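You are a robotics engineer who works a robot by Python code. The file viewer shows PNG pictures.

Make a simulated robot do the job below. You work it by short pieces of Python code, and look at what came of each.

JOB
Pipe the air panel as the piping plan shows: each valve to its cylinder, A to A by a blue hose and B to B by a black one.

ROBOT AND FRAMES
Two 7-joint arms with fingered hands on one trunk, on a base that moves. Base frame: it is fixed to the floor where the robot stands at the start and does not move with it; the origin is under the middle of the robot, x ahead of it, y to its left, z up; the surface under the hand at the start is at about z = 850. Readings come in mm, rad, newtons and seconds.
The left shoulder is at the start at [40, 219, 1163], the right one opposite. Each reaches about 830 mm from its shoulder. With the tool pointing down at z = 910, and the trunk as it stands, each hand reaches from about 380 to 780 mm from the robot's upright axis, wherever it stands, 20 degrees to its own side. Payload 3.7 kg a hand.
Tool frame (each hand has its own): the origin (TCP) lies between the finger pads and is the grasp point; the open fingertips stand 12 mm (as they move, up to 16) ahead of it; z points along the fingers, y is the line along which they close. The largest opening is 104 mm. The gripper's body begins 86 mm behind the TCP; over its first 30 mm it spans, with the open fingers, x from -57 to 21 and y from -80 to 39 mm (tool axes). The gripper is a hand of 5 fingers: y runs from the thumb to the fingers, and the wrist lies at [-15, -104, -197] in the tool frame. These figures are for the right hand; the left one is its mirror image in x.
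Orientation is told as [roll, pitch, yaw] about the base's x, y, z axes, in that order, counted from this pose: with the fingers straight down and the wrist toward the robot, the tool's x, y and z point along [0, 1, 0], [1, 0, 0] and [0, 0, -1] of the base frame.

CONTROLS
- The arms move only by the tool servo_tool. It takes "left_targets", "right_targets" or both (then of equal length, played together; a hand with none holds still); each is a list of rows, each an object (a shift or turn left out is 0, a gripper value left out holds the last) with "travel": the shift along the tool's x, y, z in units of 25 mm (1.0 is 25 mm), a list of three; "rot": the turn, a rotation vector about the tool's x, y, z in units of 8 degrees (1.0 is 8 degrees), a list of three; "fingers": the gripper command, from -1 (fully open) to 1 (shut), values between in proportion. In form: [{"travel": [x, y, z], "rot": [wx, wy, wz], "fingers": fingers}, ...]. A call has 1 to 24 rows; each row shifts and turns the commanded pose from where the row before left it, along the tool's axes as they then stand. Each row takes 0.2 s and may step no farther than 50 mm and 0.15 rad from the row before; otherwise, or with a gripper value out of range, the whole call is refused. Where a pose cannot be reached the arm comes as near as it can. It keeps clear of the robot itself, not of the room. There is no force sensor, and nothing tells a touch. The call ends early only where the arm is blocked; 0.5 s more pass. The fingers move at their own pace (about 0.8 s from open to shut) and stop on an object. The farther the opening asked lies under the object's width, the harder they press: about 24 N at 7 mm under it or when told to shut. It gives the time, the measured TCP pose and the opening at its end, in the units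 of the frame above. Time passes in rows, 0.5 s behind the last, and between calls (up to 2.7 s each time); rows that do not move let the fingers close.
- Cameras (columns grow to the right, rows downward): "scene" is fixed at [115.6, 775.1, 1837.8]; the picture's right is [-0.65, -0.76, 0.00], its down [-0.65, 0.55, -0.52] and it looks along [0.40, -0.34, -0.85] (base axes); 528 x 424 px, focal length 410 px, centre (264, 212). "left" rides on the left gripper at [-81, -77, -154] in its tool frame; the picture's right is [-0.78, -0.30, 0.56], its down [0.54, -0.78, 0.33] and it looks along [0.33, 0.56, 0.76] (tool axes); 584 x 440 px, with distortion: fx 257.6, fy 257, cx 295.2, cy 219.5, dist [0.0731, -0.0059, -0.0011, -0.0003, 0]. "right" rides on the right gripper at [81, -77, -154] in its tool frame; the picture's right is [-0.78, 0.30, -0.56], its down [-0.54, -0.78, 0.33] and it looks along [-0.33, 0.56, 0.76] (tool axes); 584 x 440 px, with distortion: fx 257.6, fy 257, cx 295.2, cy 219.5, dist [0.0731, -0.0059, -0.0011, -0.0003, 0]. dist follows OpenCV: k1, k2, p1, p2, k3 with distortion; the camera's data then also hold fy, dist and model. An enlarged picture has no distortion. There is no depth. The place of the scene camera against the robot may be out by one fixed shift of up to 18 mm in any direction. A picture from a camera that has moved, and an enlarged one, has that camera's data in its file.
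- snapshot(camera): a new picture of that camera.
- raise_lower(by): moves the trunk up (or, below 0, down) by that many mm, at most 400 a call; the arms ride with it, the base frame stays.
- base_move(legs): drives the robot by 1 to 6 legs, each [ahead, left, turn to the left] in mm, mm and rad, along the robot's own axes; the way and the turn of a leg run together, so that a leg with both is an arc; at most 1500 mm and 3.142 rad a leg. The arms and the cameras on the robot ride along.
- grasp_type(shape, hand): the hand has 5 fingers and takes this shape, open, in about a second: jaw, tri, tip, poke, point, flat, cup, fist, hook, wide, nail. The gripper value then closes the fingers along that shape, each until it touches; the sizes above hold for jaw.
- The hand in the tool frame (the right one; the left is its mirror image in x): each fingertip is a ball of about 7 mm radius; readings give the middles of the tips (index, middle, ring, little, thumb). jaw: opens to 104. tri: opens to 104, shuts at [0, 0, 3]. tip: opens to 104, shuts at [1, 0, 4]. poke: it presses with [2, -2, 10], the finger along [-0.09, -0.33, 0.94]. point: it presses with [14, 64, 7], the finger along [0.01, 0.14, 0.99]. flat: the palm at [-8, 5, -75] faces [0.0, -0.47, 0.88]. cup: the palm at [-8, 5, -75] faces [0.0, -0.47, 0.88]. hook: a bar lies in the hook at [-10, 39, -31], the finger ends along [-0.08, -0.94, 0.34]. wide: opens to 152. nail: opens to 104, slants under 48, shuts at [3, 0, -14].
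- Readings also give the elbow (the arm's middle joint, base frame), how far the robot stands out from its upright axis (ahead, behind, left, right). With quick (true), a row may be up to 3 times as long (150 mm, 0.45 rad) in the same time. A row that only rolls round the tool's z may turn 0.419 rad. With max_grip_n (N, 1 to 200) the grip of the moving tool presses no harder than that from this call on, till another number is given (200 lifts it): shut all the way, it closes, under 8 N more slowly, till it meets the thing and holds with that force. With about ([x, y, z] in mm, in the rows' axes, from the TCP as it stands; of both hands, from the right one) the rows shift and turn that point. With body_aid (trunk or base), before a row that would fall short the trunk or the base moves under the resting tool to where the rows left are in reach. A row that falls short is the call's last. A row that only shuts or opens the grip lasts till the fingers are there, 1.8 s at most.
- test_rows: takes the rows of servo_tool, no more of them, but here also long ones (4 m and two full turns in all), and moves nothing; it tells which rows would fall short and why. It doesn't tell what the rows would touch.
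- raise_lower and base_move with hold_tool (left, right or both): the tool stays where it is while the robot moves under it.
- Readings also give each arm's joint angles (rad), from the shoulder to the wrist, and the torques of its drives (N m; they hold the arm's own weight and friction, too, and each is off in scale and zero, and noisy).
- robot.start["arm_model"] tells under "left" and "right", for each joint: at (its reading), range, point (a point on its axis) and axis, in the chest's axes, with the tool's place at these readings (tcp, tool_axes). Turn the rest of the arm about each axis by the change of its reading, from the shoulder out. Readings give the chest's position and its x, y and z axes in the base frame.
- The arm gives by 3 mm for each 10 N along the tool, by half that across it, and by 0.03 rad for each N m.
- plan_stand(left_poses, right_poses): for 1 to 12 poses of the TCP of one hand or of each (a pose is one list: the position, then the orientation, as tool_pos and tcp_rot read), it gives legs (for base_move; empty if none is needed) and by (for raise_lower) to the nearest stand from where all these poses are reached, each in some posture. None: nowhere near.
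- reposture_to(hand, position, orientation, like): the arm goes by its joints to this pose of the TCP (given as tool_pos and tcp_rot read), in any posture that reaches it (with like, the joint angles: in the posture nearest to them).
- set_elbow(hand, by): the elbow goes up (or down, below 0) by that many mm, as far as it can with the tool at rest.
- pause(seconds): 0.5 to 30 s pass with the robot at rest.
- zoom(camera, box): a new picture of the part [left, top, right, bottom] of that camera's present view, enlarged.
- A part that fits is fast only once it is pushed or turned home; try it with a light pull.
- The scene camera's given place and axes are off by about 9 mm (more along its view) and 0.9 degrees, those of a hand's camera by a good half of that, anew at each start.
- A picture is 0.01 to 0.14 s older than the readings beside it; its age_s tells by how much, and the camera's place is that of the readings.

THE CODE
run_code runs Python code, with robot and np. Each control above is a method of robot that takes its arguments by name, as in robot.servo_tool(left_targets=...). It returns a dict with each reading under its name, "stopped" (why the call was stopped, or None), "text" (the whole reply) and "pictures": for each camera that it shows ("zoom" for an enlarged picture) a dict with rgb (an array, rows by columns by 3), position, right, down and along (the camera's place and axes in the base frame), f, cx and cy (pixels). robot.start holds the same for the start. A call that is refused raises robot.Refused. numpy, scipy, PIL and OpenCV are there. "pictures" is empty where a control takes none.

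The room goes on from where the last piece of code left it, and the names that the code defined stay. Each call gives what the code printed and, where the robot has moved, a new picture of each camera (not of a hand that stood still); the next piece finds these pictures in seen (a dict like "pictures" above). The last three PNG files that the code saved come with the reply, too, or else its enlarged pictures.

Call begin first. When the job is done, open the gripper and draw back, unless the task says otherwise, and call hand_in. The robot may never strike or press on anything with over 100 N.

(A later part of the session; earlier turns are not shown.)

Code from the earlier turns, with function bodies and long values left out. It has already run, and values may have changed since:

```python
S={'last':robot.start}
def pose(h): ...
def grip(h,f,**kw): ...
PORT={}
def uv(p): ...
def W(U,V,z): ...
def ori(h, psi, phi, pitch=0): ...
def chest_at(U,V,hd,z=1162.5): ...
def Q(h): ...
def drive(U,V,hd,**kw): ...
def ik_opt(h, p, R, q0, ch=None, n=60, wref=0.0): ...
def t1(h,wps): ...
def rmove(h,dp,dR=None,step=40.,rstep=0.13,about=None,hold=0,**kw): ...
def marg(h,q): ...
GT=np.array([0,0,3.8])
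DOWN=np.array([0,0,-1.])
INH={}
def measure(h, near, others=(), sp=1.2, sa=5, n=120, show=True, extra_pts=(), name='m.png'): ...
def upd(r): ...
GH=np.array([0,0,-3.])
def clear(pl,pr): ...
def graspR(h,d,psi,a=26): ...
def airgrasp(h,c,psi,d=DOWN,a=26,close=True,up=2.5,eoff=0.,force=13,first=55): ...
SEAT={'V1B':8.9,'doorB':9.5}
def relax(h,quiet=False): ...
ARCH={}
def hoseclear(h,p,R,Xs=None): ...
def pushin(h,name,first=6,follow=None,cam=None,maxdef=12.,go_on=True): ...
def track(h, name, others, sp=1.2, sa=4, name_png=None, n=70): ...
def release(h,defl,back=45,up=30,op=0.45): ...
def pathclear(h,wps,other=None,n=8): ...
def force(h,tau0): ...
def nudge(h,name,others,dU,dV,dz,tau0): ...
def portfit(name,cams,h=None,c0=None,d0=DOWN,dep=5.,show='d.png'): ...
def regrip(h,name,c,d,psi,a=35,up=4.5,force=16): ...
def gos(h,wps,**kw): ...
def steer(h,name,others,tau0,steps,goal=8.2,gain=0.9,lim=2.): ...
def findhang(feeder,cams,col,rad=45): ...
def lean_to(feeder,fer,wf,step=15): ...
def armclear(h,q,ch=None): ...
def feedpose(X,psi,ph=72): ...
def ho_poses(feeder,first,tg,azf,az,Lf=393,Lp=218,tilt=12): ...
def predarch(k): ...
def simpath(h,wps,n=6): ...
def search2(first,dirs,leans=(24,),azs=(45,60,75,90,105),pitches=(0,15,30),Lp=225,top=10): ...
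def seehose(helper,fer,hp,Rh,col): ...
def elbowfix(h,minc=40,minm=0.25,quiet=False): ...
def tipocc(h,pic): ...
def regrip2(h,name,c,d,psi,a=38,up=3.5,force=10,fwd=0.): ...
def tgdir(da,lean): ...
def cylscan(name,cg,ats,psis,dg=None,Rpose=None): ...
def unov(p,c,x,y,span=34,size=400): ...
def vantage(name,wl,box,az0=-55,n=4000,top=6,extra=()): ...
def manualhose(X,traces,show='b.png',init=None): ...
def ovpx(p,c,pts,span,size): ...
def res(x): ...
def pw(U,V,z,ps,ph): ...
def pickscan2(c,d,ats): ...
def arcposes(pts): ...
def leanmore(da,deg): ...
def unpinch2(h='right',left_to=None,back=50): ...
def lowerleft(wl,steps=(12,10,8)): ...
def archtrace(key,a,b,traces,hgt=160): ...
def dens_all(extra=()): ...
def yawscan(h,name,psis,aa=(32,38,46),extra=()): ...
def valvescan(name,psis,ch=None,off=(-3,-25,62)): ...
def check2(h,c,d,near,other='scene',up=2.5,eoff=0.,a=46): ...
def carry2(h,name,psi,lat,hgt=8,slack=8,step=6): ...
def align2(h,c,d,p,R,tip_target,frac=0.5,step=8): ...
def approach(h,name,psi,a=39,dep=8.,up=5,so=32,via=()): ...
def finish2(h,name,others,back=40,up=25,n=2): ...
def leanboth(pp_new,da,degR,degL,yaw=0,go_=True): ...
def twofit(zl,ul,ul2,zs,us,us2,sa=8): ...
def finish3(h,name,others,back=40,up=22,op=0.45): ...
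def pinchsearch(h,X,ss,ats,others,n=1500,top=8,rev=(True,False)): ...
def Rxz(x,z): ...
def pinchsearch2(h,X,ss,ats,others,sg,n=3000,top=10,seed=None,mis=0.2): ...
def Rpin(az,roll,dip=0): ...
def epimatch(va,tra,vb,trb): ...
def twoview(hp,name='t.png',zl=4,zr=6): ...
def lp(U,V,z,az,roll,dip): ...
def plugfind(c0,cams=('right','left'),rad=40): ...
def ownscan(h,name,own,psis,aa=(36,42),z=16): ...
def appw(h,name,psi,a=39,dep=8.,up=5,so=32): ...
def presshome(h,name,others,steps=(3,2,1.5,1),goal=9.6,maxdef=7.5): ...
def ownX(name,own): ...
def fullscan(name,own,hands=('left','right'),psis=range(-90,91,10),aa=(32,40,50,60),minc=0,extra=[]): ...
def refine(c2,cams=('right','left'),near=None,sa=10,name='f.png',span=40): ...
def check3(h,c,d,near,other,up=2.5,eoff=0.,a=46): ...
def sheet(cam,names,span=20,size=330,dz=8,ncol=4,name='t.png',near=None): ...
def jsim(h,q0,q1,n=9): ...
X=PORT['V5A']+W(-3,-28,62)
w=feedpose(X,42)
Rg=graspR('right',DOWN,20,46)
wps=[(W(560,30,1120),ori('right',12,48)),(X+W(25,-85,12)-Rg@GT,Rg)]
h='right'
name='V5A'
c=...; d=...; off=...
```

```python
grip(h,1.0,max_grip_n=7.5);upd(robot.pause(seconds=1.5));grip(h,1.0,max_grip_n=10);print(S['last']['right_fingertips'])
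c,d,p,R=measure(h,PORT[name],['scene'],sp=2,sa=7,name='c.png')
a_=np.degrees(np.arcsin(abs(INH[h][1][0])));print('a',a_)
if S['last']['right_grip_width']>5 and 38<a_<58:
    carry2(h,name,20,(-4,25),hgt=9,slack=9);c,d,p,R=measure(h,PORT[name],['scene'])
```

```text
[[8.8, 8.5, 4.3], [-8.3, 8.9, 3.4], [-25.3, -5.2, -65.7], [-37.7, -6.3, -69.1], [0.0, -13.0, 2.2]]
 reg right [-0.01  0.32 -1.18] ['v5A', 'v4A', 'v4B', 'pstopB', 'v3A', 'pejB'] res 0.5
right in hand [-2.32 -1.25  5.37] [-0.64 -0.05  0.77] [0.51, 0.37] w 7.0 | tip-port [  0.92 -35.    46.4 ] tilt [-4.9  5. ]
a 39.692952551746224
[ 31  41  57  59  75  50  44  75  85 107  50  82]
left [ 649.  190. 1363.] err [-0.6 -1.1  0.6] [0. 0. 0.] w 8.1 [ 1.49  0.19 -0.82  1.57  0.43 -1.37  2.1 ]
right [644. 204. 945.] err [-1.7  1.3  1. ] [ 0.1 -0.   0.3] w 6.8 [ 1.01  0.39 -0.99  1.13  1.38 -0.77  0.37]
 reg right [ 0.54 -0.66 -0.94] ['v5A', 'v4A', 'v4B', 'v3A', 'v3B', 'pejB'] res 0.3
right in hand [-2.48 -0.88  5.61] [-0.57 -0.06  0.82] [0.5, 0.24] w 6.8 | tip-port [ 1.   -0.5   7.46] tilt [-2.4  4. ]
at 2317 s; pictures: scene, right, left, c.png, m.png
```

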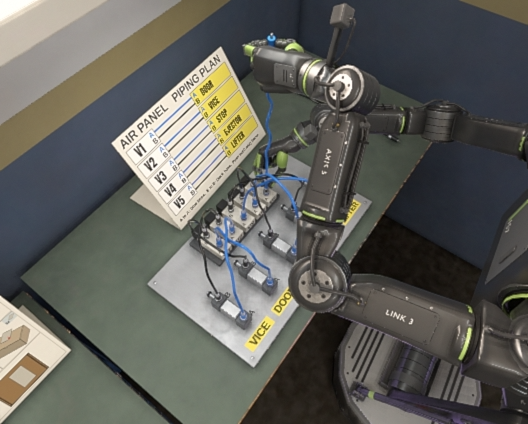

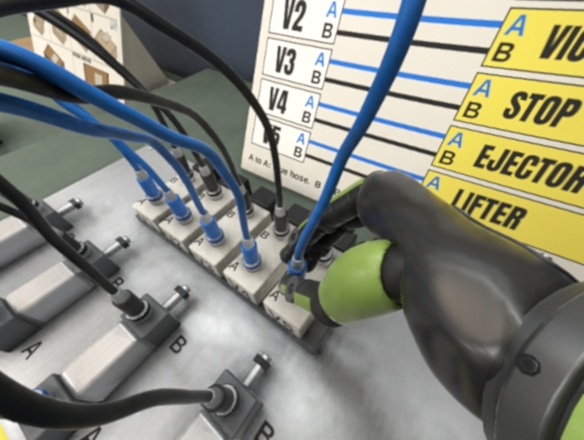

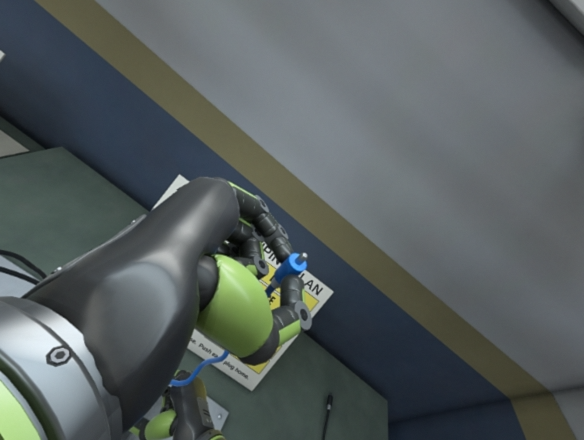

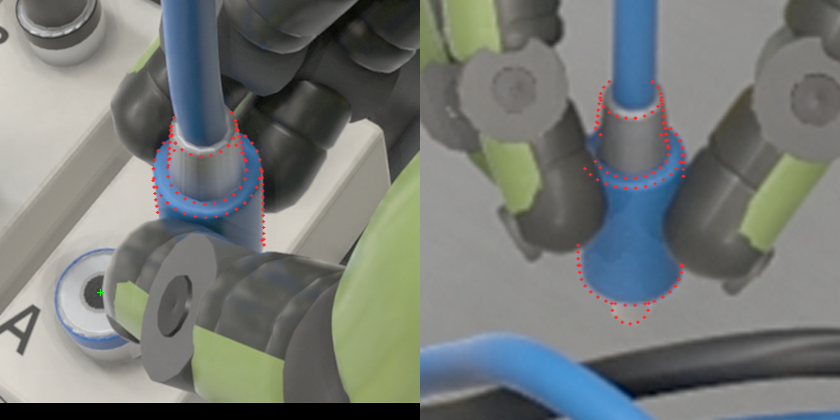

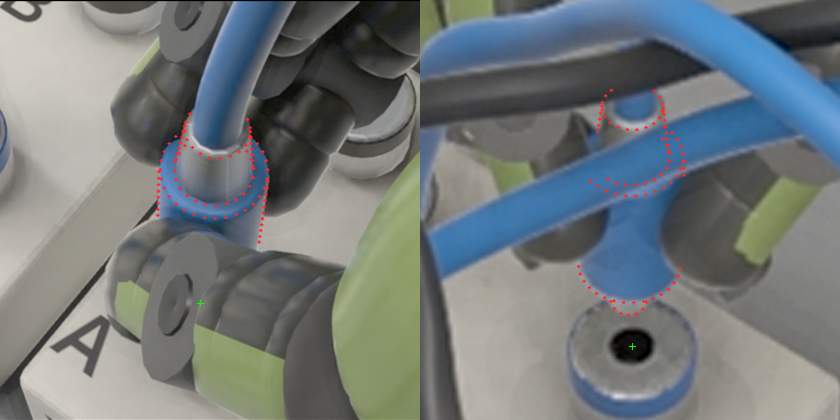

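```python
rmove('left',W(-4,14,5),step=5);upd(robot.pause(seconds=0.5))
c,d,p,R=measure(h,PORT[name],['scene'])
align2(h,c,d,p,R,PORT[name]+[0,0,3.5],frac=0.6);rmove('left',[0,0,-4],step=4)
c,d,p,R=measure(h,PORT[name],['scene'])
```

```text
reg right [ 0.44 -0.67 -0.98] ['v5A', 'v4A', 'v4B', 'v3A', 'v3B', 'pejB'] res 0.3
right in hand [-2.76 -0.83  5.56] [-0.58 -0.04  0.82] [0.48, 0.26] w 6.4 | tip-port [ 1.45 -0.42  7.25] tilt [-1.2  4.2]
 reg right [-0.12 -0.32 -1.5 ] ['v5A', 'v4A', 'v4B', 'v3A', 'v3B', 'pejB'] res 0.7
right in hand [-2.94 -0.68  5.99] [-0.57 -0.04  0.82] [0.49, 0.29] w 6.4 | tip-port [0.41 0.57 3.77] tilt [-0.5  2.4]
at 2320 s; pictures: scene, right, left, m.png
```

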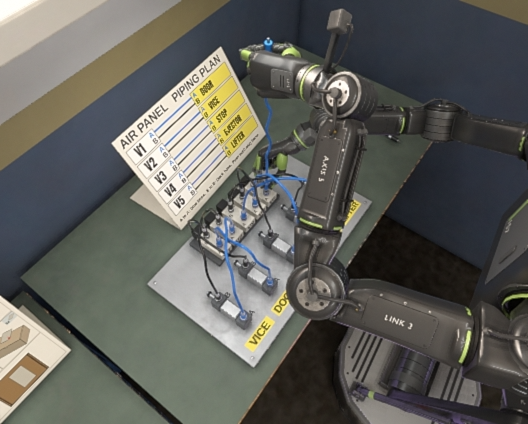

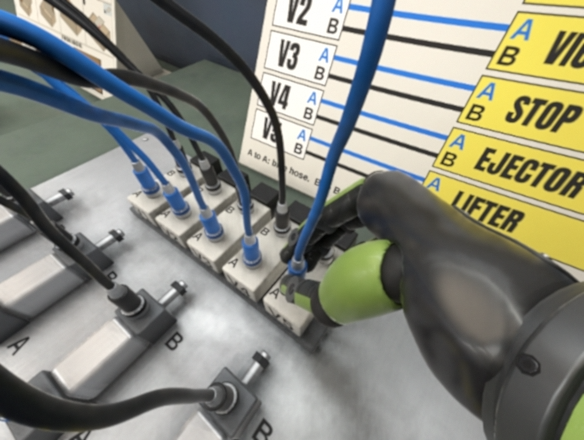

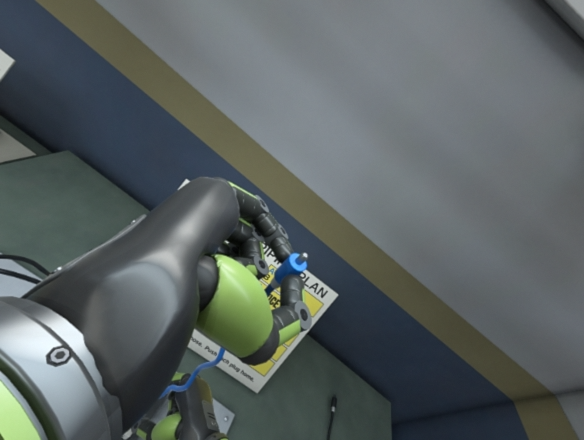

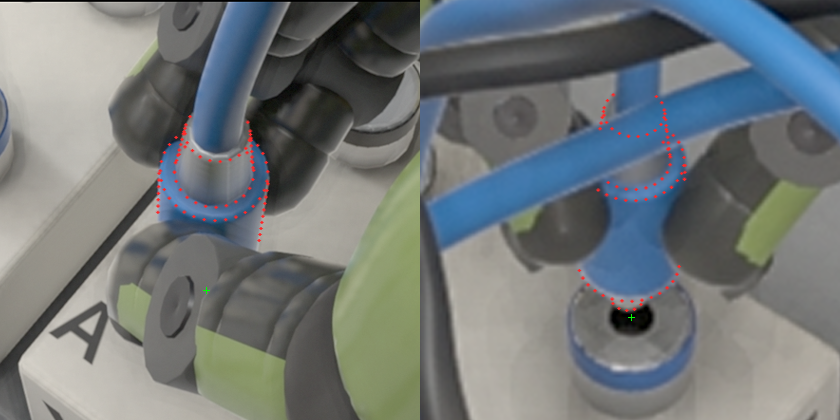

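```python
rmove('left',[0,0,-5],step=4)
S['tau0']=np.array(S['last'][h+'_joint torques'][:4])
t,cmd=pushin(h,name,first=5,go_on=False)
c,d,p,R,s=track(h,name,['scene'],name_png='m.png');dep=-(c+20.5*d-PORT[name])[2];print('depth',dep,np.degrees(uv(d)[:2]),S['defl'],force(h,S['tau0']))
if dep>1.0:dep=steer(h,name,['scene'],S['tau0'],(2.5,2.5,2,1.5),goal=4.3)
```

```text
centred [-0.12  0.35  1.67] 1
cmd -3.3 [ 0.1  -0.09 -2.29] [18.11, 0.28, 4.29, 0.65] 6.4
first step: not clearly in
depth 1.9495332605998783 [-0.68  2.35] 1.0316612845800819 [ 5.  3. -5.]
[-0.2  0.7] 2.5 defl 2.1 depth 2.4 tilt [0.4 1.5] a 36 mid 15.2 [0.47, 0.26] 6.4 F [ 0.  1. -5.]
[0. 0.] 2.5 defl 4.9 depth 3.7 tilt [-0.8  0.9] a 36 mid 14.7 [0.46, 0.27] 6.5 F [ 1.  1. -7.]
[-0.  0.] 2 defl 4.1 depth 4.4 tilt [0.3 1.4] a 36 mid 13.2 [0.46, 0.28] 6.5 F [ 0.  1. -8.]
at 2324 s; pictures: scene, right, left, m.png
```

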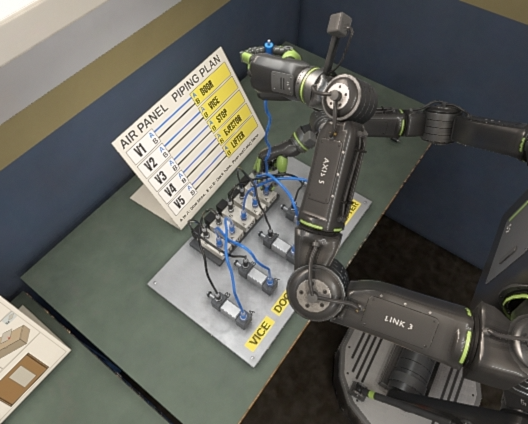

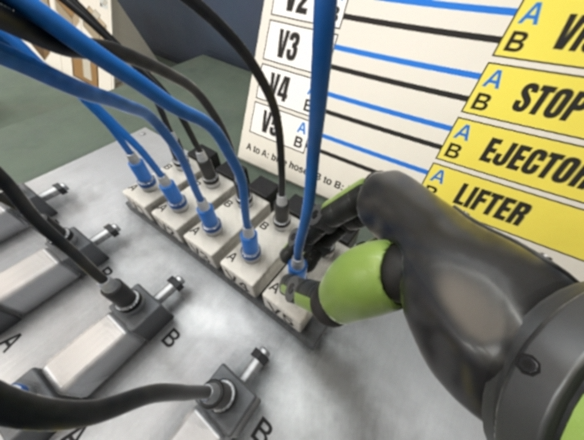

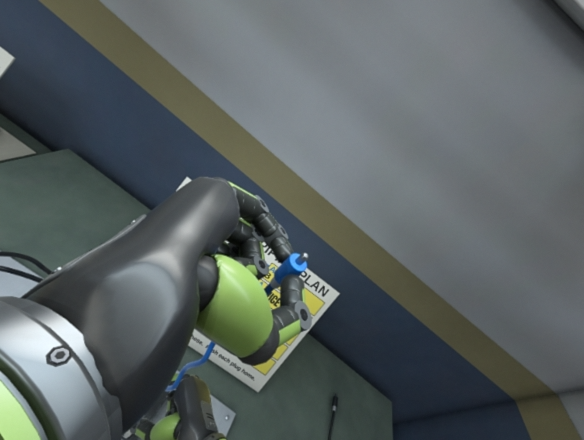

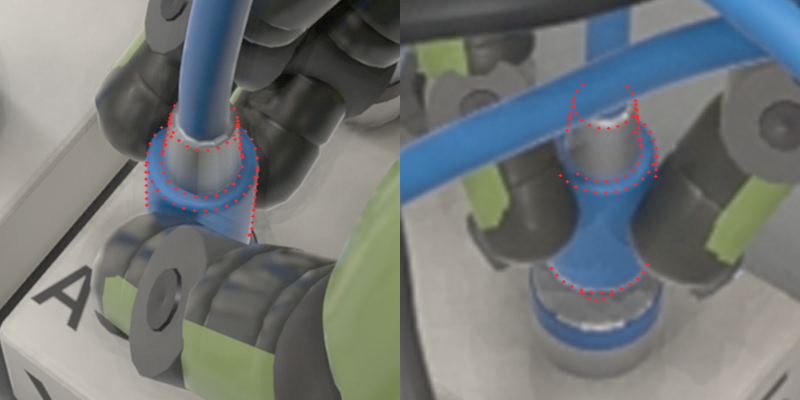

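```python
rmove('left',[0,0,-7],step=4)
grip(h,1.0,max_grip_n=16)
dep=steer(h,name,['scene'],S['tau0'],(2.5,2.5,2.5,2,2,2),gain=0.6,lim=1.3,goal=9.1)
```

```text
[-0.  0.] 2.5 defl 5.4 depth 5.3 tilt [-4.5  1.5] a 34 mid 11.8 [0.48, 0.26] 6.8 F [-2.  1. -8.]
[-0.9  0.3] 2.5 defl 6.4 depth 6.0 tilt [-4.8  1.8] a 34 mid 9.5 [0.46, 0.26] 7.5 F [ -3.   1. -11.]
[-1.   0.4] 2.5 defl 8.0 depth 6.2 tilt [-3.7  2.4] a 34 mid 9.9 [0.49, 0.22] 7.1 F [ -4.   1. -13.]
[-0.8  0.5] 2 defl 8.5 depth 9.2 tilt [-2.8  3. ] a 33 mid 8.0 [0.47, 0.26] 6.0 F [ -4.   2. -11.]
at 2329 s; pictures: scene, right, left, m.png
```

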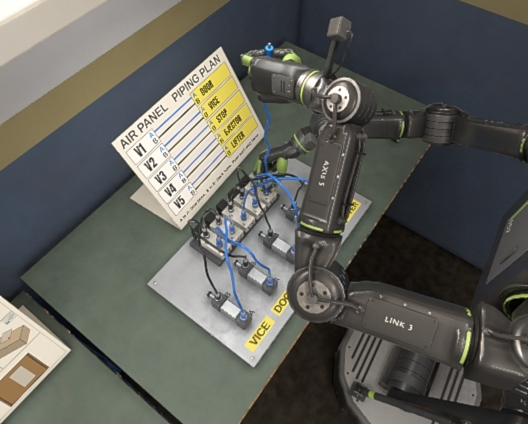

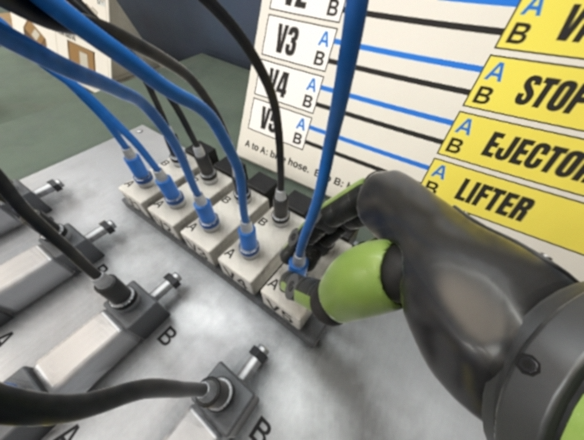

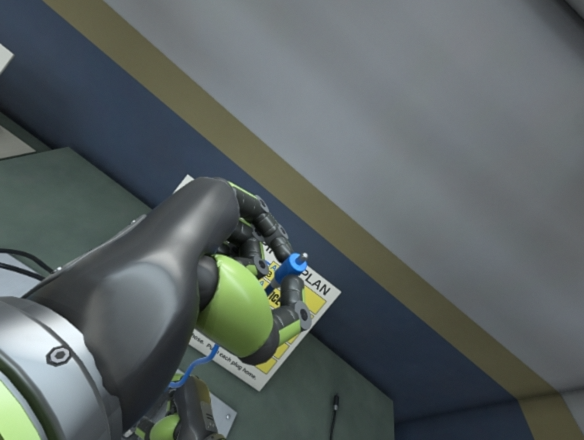

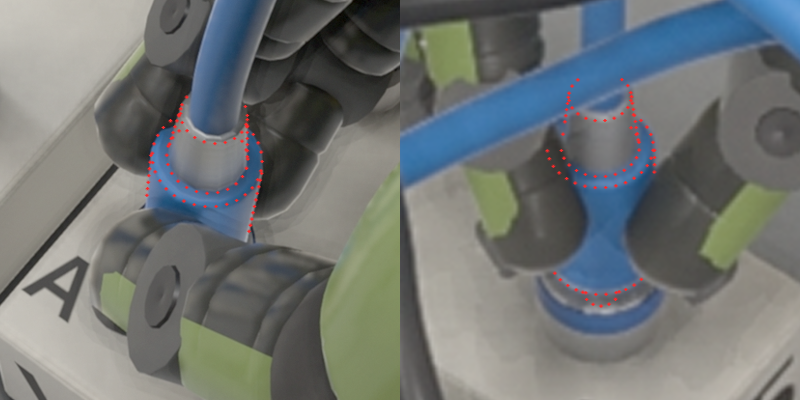

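```python
nudge(h,name,['scene'],-0.6,0.6,2,S['tau0']);nudge(h,name,['scene'],2,-1,-5,S['tau0'])
release(h,S['defl']-1,40,22,op=0.5);c,d=portfit(name,['right','scene'],'right',dep=9)
wps=[pw(670,130,960,15,60),pw(665,105,945,12,80)];print(pathclear('right',wps),t1('right',wps),simpath('right',wps))
```

```text
(-0.6, 0.6, 2) defl 10.2 depth 9.3 tilt [-2.4  3.6] a 33 c [-1.1  0.1  3.6] [0.48, 0.27] 6.0 F [ -9.   2. -12.]
(2, -1, -5) defl 5.3 depth 9.7 tilt [-2.4  3.8] a 33 c [-1.3 -0.1  3.9] [0.47, 0.27] 6.6 F [-5.  1. -5.]
V5A depth 9.5 tilt [-1.9  1.6] [0.45, 0.39]
[(203, 67), (258, 105)] every row is in reach [(0.8, 154, 264, [330, -137, 1063]), (0.57, 221, 343, [320, -117, 1039])]
at 2334 s; pictures: scene, right, m.png, d.png
```

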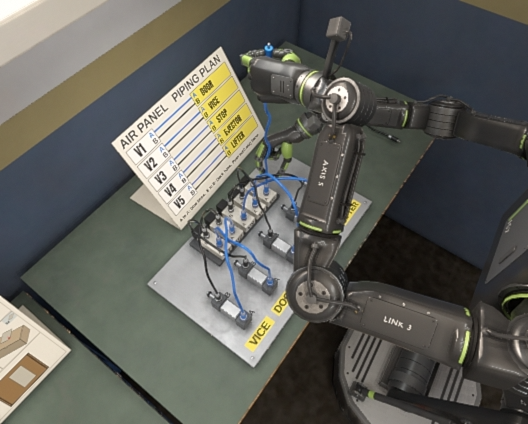

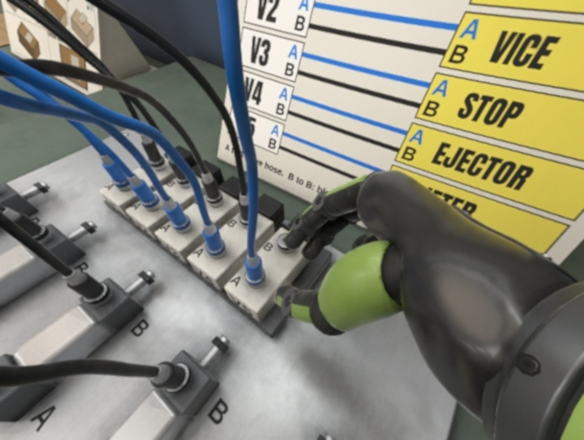

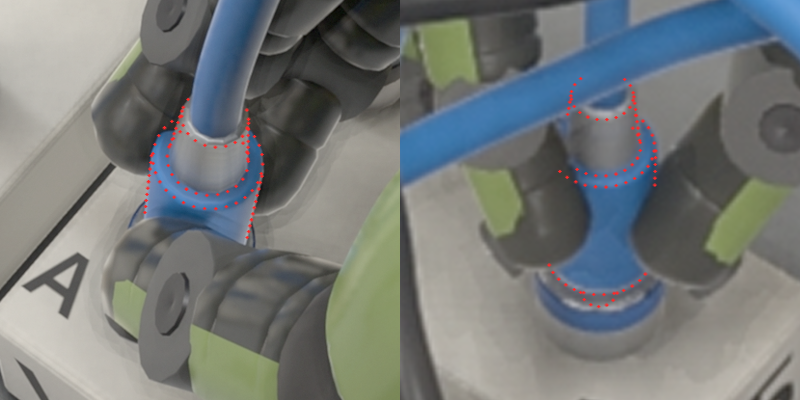

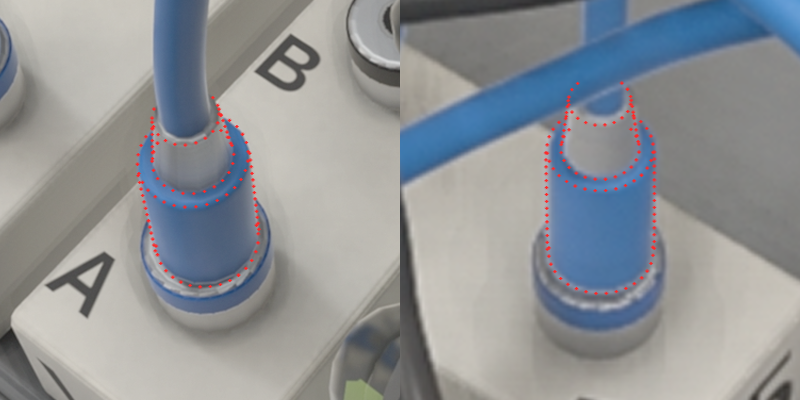

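```python
SEAT['V5A']=9.5
gos('right',wps,step=15,rstep=0.08)
sheet('right',['V5A','V4A','V4B','V3B','stopB','ejB','doorB','viceB'])
search2('V5A',(200,215,230,245),leans=(24,))
```

```text
right at [623.4 258.2 944.4] err [-1.98  0.43  0.08] [-0.09 -0.04 -0.12] w 26.2
dir 200 lean 24 az 75 pitch 0 | hoses 53 hands 130 marg 0.67 line 22 [393, 138]
dir 200 lean 24 az 90 pitch 0 | hoses 53 hands 130 marg 0.74 line 22 [342, 165]
dir 200 lean 24 az 105 pitch 0 | hoses 51 hands 130 marg 0.73 line 22 [317, 179]
dir 215 lean 24 az 75 pitch 0 | hoses 64 hands 130 marg 0.72 line 38 [397, 149]
dir 215 lean 24 az 90 pitch 0 | hoses 64 hands 130 marg 0.69 line 38 [331, 178]
dir 215 lean 24 az 105 pitch 0 | hoses 64 hands 130 marg 0.68 line 38 [304, 191]
dir 230 lean 24 az 60 pitch 0 | hoses 77 hands 118 marg 0.50 line 52 [337, 125]
dir 230 lean 24 az 75 pitch 0 | hoses 77 hands 130 marg 0.76 line 52 [399, 157]
dir 230 lean 24 az 90 pitch 0 | hoses 76 hands 130 marg 0.65 line 52 [321, 186]
dir 230 lean 24 az 105 pitch 0 | hoses 76 hands 130 marg 0.63 line 52 [290, 202]
at 2337 s; pictures: scene, right, t.png
```

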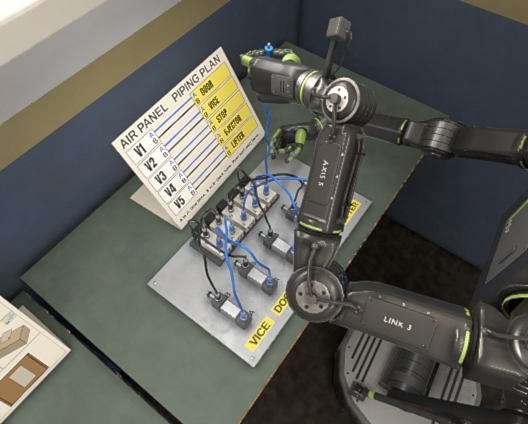

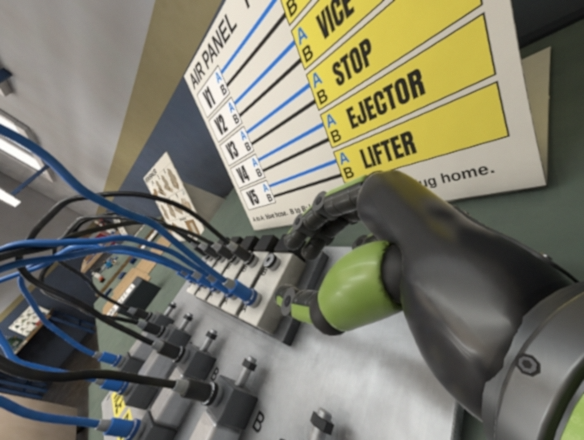

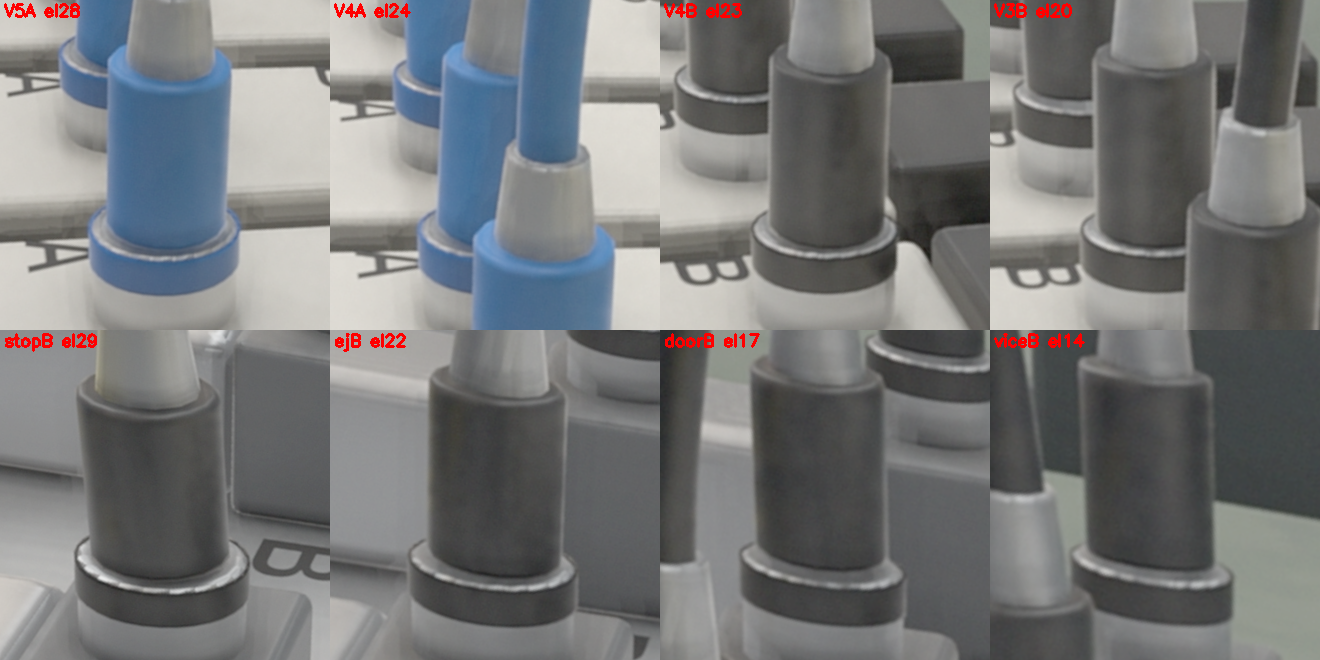

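```python
OWN={'V1A':'1A','doorA':'1A','V1B':'1B','doorB':'1B','V2A':'2A','viceA':'2A','V2B':'2B','viceB':'2B','V3A':'3A','stopA':'3A','V3B':'3B','stopB':'3B','V4A':'4A','ejA':'4A','V4B':'4B','ejB':'4B','V5A':'5A','liftA':'5A','V5B':'5B','liftB':'5B'}
def bestscan(name,extra=[],psis=range(-120,121,10),aa=(25,32,40,50,60),top=6,z=20):
    Xs=ownX(name,OWN[name])+extra;out=[]
    for h_ in('left','right'):
        for psi in psis:
            for a in aa:
                R=graspR(h_,DOWN,psi,a);p=PORT[name]+[0,0,z]-R@GT
                hc=hoseclear(h_,p,R,Xs);ho=hoseclear(h_,p,R,[ARCH[OWN[name]]])[2:]
                out.append((int(min(hc.min(),ho.min()+6)),h_[0],psi,a,int(hc.argmin())))
    out.sort(key=lambda t:-t[0]);return out[:top]
ex=[predarch('5A'),predarch('5B')]+[np.array([PORT[k_]+[0,0,5],PORT[k_]+[0,0,33]]) for k_ in('liftA','liftB','V5B')]
for nm in('stopB','ejB','doorB','viceB','stopA','ejA','doorA','viceA'):
    print(nm,'now  ',bestscan(nm,top=7));print(nm,'later',bestscan(nm,ex,top=7))
```

```text
stopB now   [(30, 'r', 10, 60, 5), (30, 'r', 20, 60, 2), (27, 'r', 10, 50, 6), (27, 'r', 20, 50, 2), (27, 'r', 30, 50, 2), (27, 'r', 30, 60, 2), (26, 'r', 0, 60, 6)]
stopB later [(2, 'r', 50, 50, 3), (0, 'r', 50, 60, 6), (-3, 'r', 40, 60, 6), (-4, 'r', 60, 50, 3), (-5, 'r', 60, 40, 4), (-6, 'l', 20, 32, 7), (-7, 'r', -60, 60, 7)]
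ejB now   [(5, 'l', 0, 25, 9), (4, 'l', 10, 25, 6), (4, 'l', 10, 32, 8), (-1, 'l', 20, 32, 6), (-3, 'l', 20, 40, 4), (-3, 'l', 30, 50, 6), (-5, 'l', 20, 25, 6)]
ejB later [(5, 'l', 0, 25, 9), (4, 'l', 10, 25, 6), (4, 'l', 10, 32, 8), (-1, 'l', 20, 32, 6), (-3, 'l', 20, 40, 4), (-3, 'l', 30, 50, 6), (-5, 'l', 20, 25, 6)]
doorB now   [(1, 'l', -50, 50, 3), (1, 'l', -50, 60, 3), (-1, 'l', -40, 60, 6), (-3, 'r', -30, 50, 6), (-5, 'l', -60, 50, 3), (-5, 'r', -20, 25, 4), (-6, 'r', -30, 25, 6)]
doorB later [(1, 'l', -50, 50, 3), (1, 'l', -50, 60, 3), (-1, 'l', -40, 60, 6), (-3, 'r', -30, 50, 6), (-5, 'l', -60, 50, 3), (-5, 'r', -20, 25, 4), (-6, 'r', -30, 25, 6)]
viceB now   [(33, 'l', -100, 60, 4), (32, 'l', -90, 60, 3), (32, 'l', -80, 60, 0), (32, 'l', -70, 60, 0), (32, 'l', -60, 60, 0), (32, 'l', -50, 60, 0), (32, 'l', -40, 60, 0)]
viceB later [(33, 'l', -100, 60, 4), (32, 'l', -90, 60, 3), (32, 'l', -80, 60, 0), (32, 'l', -70, 60, 0), (32, 'l', -60, 60, 0), (32, 'l', -50, 60, 0), (32, 'l', -40, 60, 0)]
stopA now   [(33, 'r', -90, 60, 6), (32, 'r', -80, 60, 0), (32, 'r', -70, 60, 0), (32, 'r', -60, 60, 0), (31, 'l', 70, 60, 3), (31, 'l', 80, 60, 3), (31, 'r', -100, 60, 6)]
stopA later [(33, 'r', -90, 60, 6), (32, 'r', -80, 60, 2), (32, 'r', -70, 60, 2), (32, 'r', -60, 60, 3), (31, 'l', 70, 60, 3), (31, 'l', 80, 60, 3), (31, 'r', -100, 60, 6)]
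ejA now   [(32, 'r', -100, 60, 6), (32, 'r', -90, 60, 6), (32, 'r', -80, 60, 2), (32, 'r', -70, 60, 2), (32, 'r', -60, 60, 2), (31, 'l', 60, 60, 3), (31, 'l', 70, 60, 2)]
ejA later [(32, 'r', -100, 60, 6), (32, 'r', -90, 60, 6), (32, 'r', -80, 60, 2), (32, 'r', -70, 60, 2), (32, 'r', -60, 60, 2), (31, 'l', 60, 60, 3), (31, 'l', 70, 60, 2)]
doorA now   [(33, 'l', 80, 60, 0), (33, 'l', 90, 60, 6), (33, 'l', 100, 60, 6), (32, 'l', 60, 60, 3), (32, 'l', 70, 60, 2), (32, 'r', -60, 60, 3), (31, 'r', -100, 60, 6)]
doorA later [(33, 'l', 80, 60, 0), (33, 'l', 90, 60, 6), (33, 'l', 100, 60, 6), (32, 'l', 60, 60, 3), (32, 'l', 70, 60, 2), (32, 'r', -60, 60, 3), (31, 'r', -100, 60, 6)]
viceA now   [(33, 'l', 10, 60, 1), (33, 'l', 20, 60, 1), (33, 'l', 30, 60, 1), (33, 'l', 40, 60, 0), (33, 'l', 50, 60, 0), (33, 'l', 60, 60, 0), (33, 'l', 70, 60, 0)]
viceA later [(33, 'l', 10, 60, 1), (33, 'l', 20, 60, 1), (33, 'l', 30, 60, 1), (33, 'l', 40, 60, 0), (33, 'l', 50, 60, 0), (33, 'l', 60, 60, 0), (33, 'l', 70, 60, 0)]
at 2337 s; pictures: none, as the robot has not moved
```

```python
name='stopB';wps=[pw(640,100,975,14,62)]+appw('right',name,17,44);print([uv(w[0]).round() for w in wps],pathclear('right',wps),t1('right',wps),simpath('right',wps))
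grip('right',0.5,max_grip_n=10);gos('right',wps,step=12,rstep=0.07)
c,d=portfit(name,['right','scene'],'right',dep=9)
```

```text
[array([639., 103., 974.]), array([572., 145., 958.]), array([564., 169., 939.]), array([560., 184., 928.])] [(276, 111), (226, 37), (226, 15), (233, 4)] every row is in reach [(0.67, 240, 332, [301, -183, 1052]), (0.95, 174, 245, [292, -216, 1068]), (0.95, 149, 242, [293, -202, 1057]), (0.96, 133, 240, [294, -193, 1050])]
right at [501.  308.9 927.9] err [ 0.87 -0.09  0.52] [-0.01  0.13  0.24] w 26.2
stopB depth 9.1 tilt [ 2.7 -0.1] [0.47, 0.31]
at 2341 s; pictures: scene, right, d.png
```

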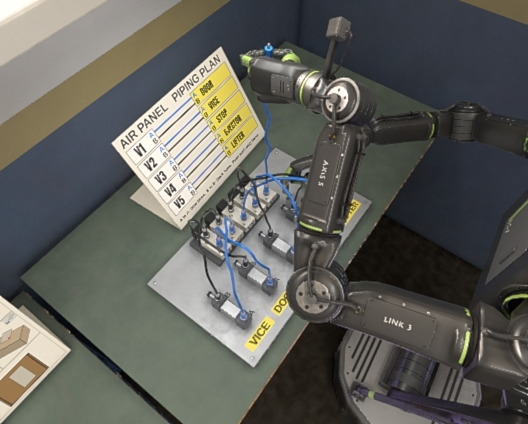

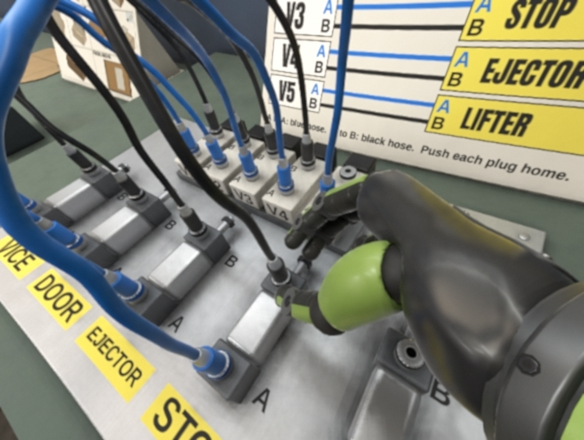

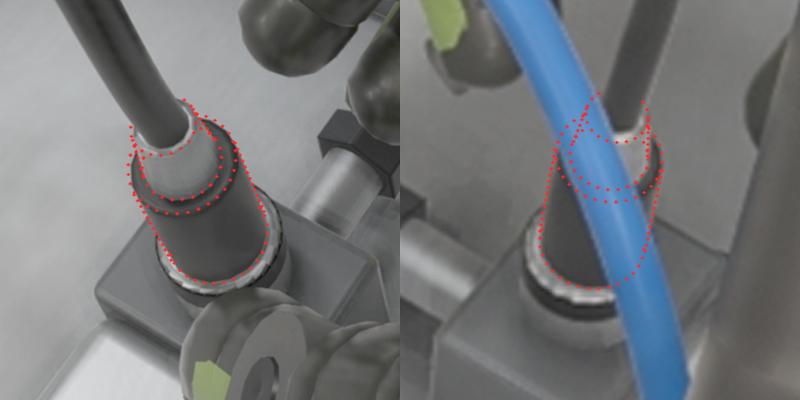

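```python
regrip('right',name,c,d,17,a=42,up=5,force=17)
presshome('right',name,['scene'],steps=(3,2.5,2,1.5,1.5),goal=9.7,maxdef=8.2)
```

```text
off [-0.  -0.4  0.8]
off [ 0.6 -0.5 -0.3]
index [ 5.6  8.5 22.2] r 10.2
middle [10.8 -3.1 11.4] r 11.2
ring [ 14.  -62.1  50.7] r 63.7
little [ 15.6 -75.2  47.5] r 76.8
thumb [-12.6  -4.8  18.4] r 13.5
(0.9, -0.1, 3) defl 2.8 depth 8.9 tilt [-3.3  1.8] a 39 c [-2.9  1.2  7. ] [0.38, 0.25] 7.0 F [ 2.  1. -4.]
(-1.1, 0.5, 2.5) defl 4.8 depth 8.4 tilt [-2.9  2. ] a 39 c [-2.2  1.2  6.3] [0.39, 0.25] 6.7 F [ 3.  3. -8.]
(-0.9, 0.6, 2) defl 6.7 depth 8.5 tilt [-2.2  1.2] a 40 c [-2.1  1.4  6.2] [0.39, 0.27] 6.7 F [-4. -0. -7.]
(-0.6, 0.4, 1.5) defl 7.9 depth 9.7 tilt [-1.3  0.1] a 41 c [-2.7  1.3  6.7] [0.4, 0.23] 6.7 F [ -2.   2. -10.]
(-0.0, -0.0, 1.5) defl 9.2 depth 9.6 tilt [-1.3 -1.2] a 43 c [-2.5  1.1  6.2] [0.41, 0.23] 7.2 F [ -3.   0. -11.]
at 2348 s; pictures: scene, right, m.png
```

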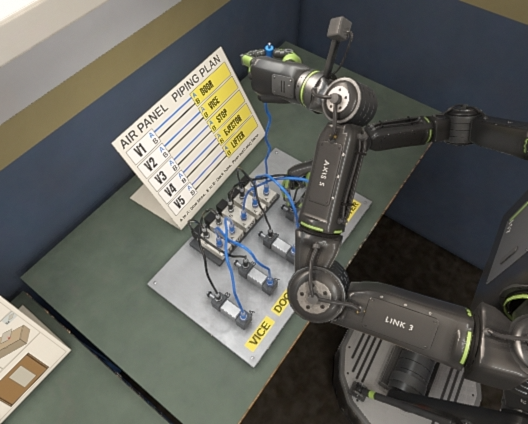

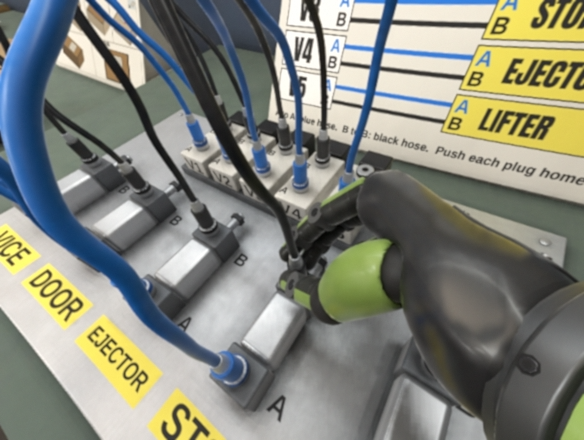

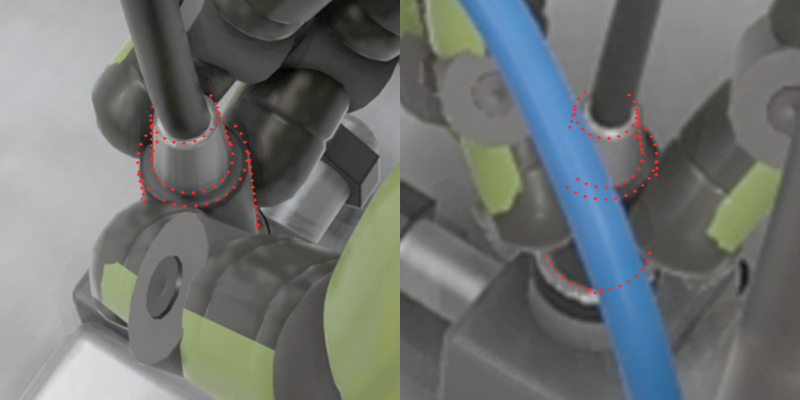

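```python
nudge('right',name,['scene'],0,0,1.5,S['tau0']);nudge('right',name,['scene'],1.2,-0.6,-5,S['tau0'])
release('right',S['defl']-1,45,25,op=0.5)
wps=[pw(600,115,965,14,60),pw(640,100,950,12,80)];print(pathclear('right',wps));gos('right',wps,step=15,rstep=0.08)
sheet('right',['V5A','stopB','ejB','doorB','viceB','stopA','ejA','doorA'])
```

```text
(0, 0, 1.5) defl 10.6 depth 9.7 tilt [-0.5 -0.7] a 43 c [-2.5  1.   6.1] [0.42, 0.24] 7.2 F [ -2.   1. -12.]
(1.2, -0.6, -5) defl 5.9 depth 9.2 tilt [-2.1 -1.7] a 43 c [-2.4  1.1  6.2] [0.39, 0.25] 7.2 F [ 2.  3. -9.]
[(229, 26), (272, 74)]
right at [598.4 246.9 949.4] err [-0.15  1.09  0.08] [-0.39  0.45 -0.07] w 25.1
at 2357 s; pictures: scene, right, m.png, t.png
```

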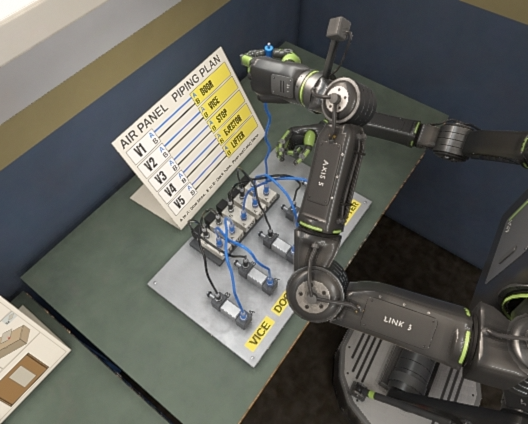

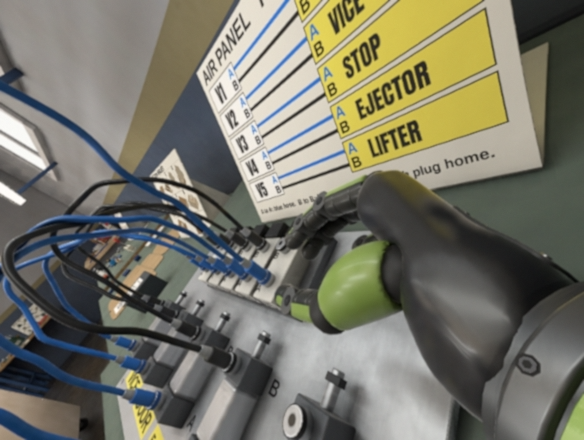

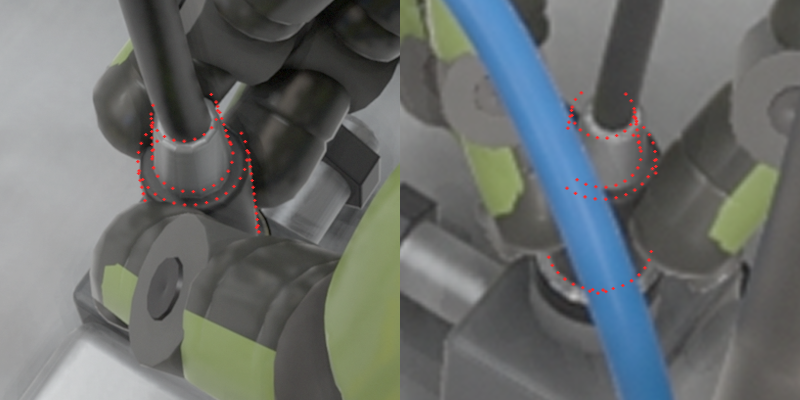

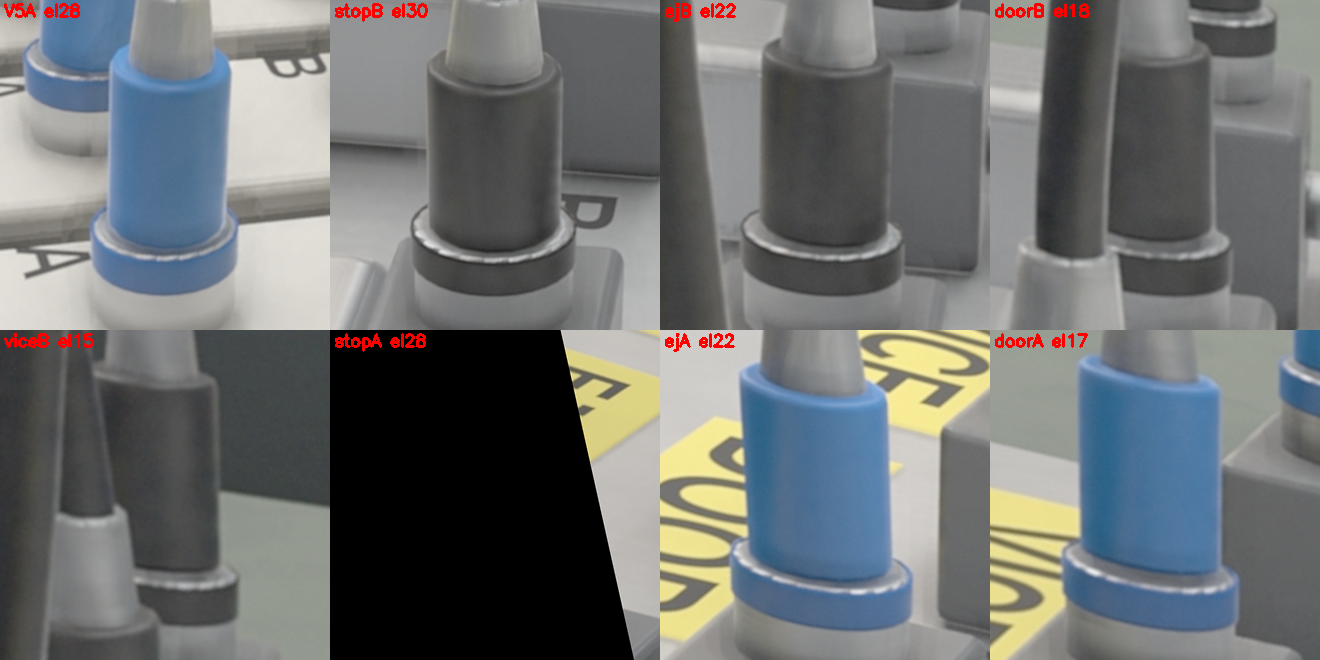

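```python
SEAT['stopB']=9.7
tg=tgdir(215,24);fer,wf,hp,Rh=ho_poses('left','V5A',tg,-45,95,390,228)
print(uv(wf[0]).round(),uv(hp).round(),t1('left',[wf]),simpath('left',[wf]),clear(wf,(hp-Rh@GH,Rh)))
cylscan('liftA',W(480,95,990),[(12,166,5),(0,130,-5),(0,110,-12),(-15,110,-5)],(30,45,60),Rpose=(hp-Rh@GH,Rh))
yawscan('left','liftA',(20,30,45,60,75),(34,44))
```

```text
[ 519.  100. 1315.] [ 565.  154. 1152.] every row is in reach [(0.44, 108, 197, [343, 433, 1162])] (119, (np.int64(2), np.int64(0)))
(12, 166, 5) R True 0.69 [238.0, -121.0, 970.0]
    30 [(True, 0.48, 11, ([129, 135], [275, 451, 1038])), (True, 0.48, 2, ([134, 114], [268, 436, 1025]))]
    45 [(True, 0.3, 27, ([205, 158], [205, 356, 966])), (True, 0.31, 20, ([206, 138], [205, 359, 966]))]
    60 [(True, 0.15, 39, ([215, 174], [190, 304, 968])), (True, 0.17, 30, ([215, 155], [191, 309, 967]))]
(0, 130, -5) R True 0.49 [233.0, -131.0, 999.0]
    30 [(True, 0.36, 11, ([141, 135], [260, 436, 1005])), (True, 0.45, 2, ([176, 116], [228, 409, 971]))]
    45 [(True, 0.33, 27, ([228, 161], [178, 319, 938])), (True, 0.35, 20, ([238, 140], [169, 321, 934]))]
    60 [(True, 0.23, 39, ([244, 181], [164, 266, 941])), (True, 0.24, 30, ([252, 162], [156, 270, 938]))]
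(0, 110, -12) R True 0.36 [232.0, -140.0, 1024.0]
    30 [(True, 0.23, 11, ([184, 137], [223, 397, 958])), (True, 0.38, 2, ([217, 116], [194, 376, 939]))]
    45 [(True, 0.29, 27, ([248, 163], [160, 289, 923])), (True, 0.2, 20, ([69, 81], [354, 402, 1090]))]
    60 [(True, 0.25, 39, ([257, 183], [155, 246, 929])), (False, 0.05, 30, ([80, 91], [375, 358, 1114]))]
(-15, 110, -5) R True 0.45 [233.0, -138.0, 1011.0]
    30 [(True, 0.37, 11, ([152, 137], [250, 440, 1020])), (True, 0.5, 2, ([157, 116], [245, 427, 1009]))]
    45 [(True, 0.36, 27, ([238, 163], [168, 313, 939])), (True, 0.38, 20, ([247, 140], [159, 314, 935]))]
    60 [(True, 0.25, 39, ([261, 184], [149, 253, 940])), (True, 0.11, 30, ([107, 113], [332, 361, 1106]))]
liftA 20 [(34, -8, 4), (44, -15, 4)]
liftA 30 [(34, 2, 4), (44, -2, 4)]
liftA 45 [(34, 19, 2), (44, 16, 3)]
liftA 60 [(34, 29, 3), (44, 28, 3)]
liftA 75 [(34, 41, 3), (44, 42, 3)]
at 2357 s; pictures: scene
```

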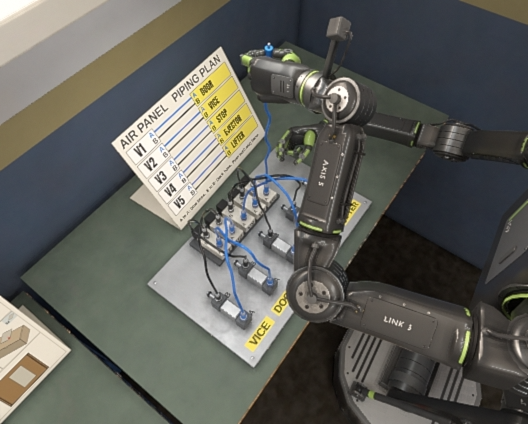

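```python
pre=hp-Rh@GH-Rh[:,2]*90
wps=[pw(610,40,1040,10,70),(pre+W(0,-20,-20),Rh)];print(pathclear('right',wps),t1('right',wps),simpath('right',wps));gos('right',wps,step=25,rstep=0.1);relax('right')
print(clear(wf,pose('right')))
lean_to('left',fer,wf);print(S['last']['left_grip_width'],armclear('left',Q('left')));elbowfix('left',60)
ch=chest_at(-10,125,-3,S['last']['chest position'][2])
for h_ in('left','right'):
    q,ok=ik_opt(h_,*pose(h_),Q(h_),ch);print(h_,ok,round(marg(h_,q),2),armclear(h_,q,ch))
```

```text
[(307, 112), (258, 143)] every row is in reach [(0.75, 260, 350, [260, -247, 1065]), (0.43, 286, 309, [230, -182, 987])]
right at [ 553.2  184.4 1115.4] err [-1.19 -2.05  0.03] [ 0.24 -0.28  0.03] w 25.1
right relax [ 0.46  0.48 -0.18  1.38  2.41 -0.91 -0.21] -> [ 0.46  0.48 -0.18  1.38  2.41 -0.91 -0.21] aim [ 0.46  0.3   0.06  1.36  2.1  -1.06 -0.07] dz -18
(182, (np.int64(0), np.int64(0)))
left at [ 482.3  215.9 1314.5] err [-0.41  1.02  0.17] [-0.14 -0.47 -0.16] w 8.1
8.1 ([109, 121], [344, 429, 1166])
left True 0.36 ([105, 117], [318, 376, 1081])
right True 0.56 ([361, 285], [228, -154, 998])
at 2363 s; pictures: scene, right, left
```

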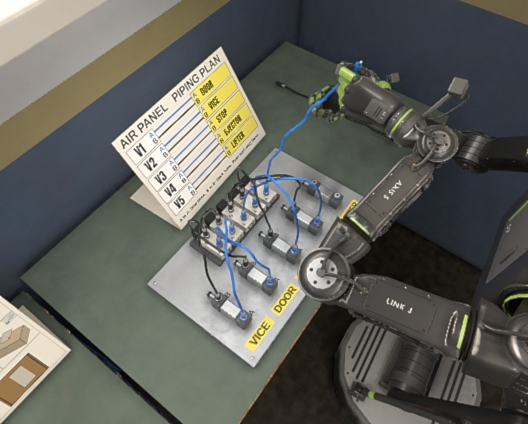

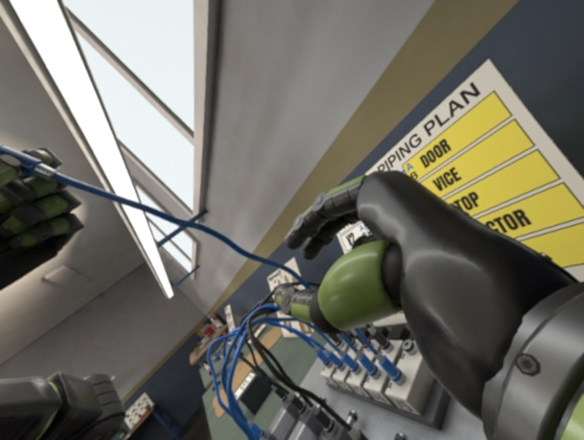

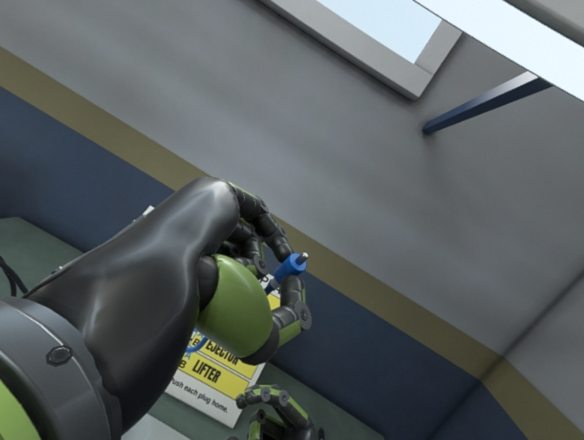

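```python
X=seehose('right',fer,hp,Rh,'blue')
```

```text
clear [(143, 111)]
[[641, 207, 944], [643, 204, 968], [643, 198, 991], [642, 190, 1012], [637, 178, 1033], [628, 170, 1054], [622, 167, 1080], [618, 163, 1106], [606, 159, 1129], [592, 153, 1150], [583, 140, 1169], [577, 132, 1191], [565, 126, 1213], [551, 121, 1233], [540, 117, 1256], [529, 118, 1279], [512, 115, 1299]]
at 2367 s; pictures: scene, right, b.png
```

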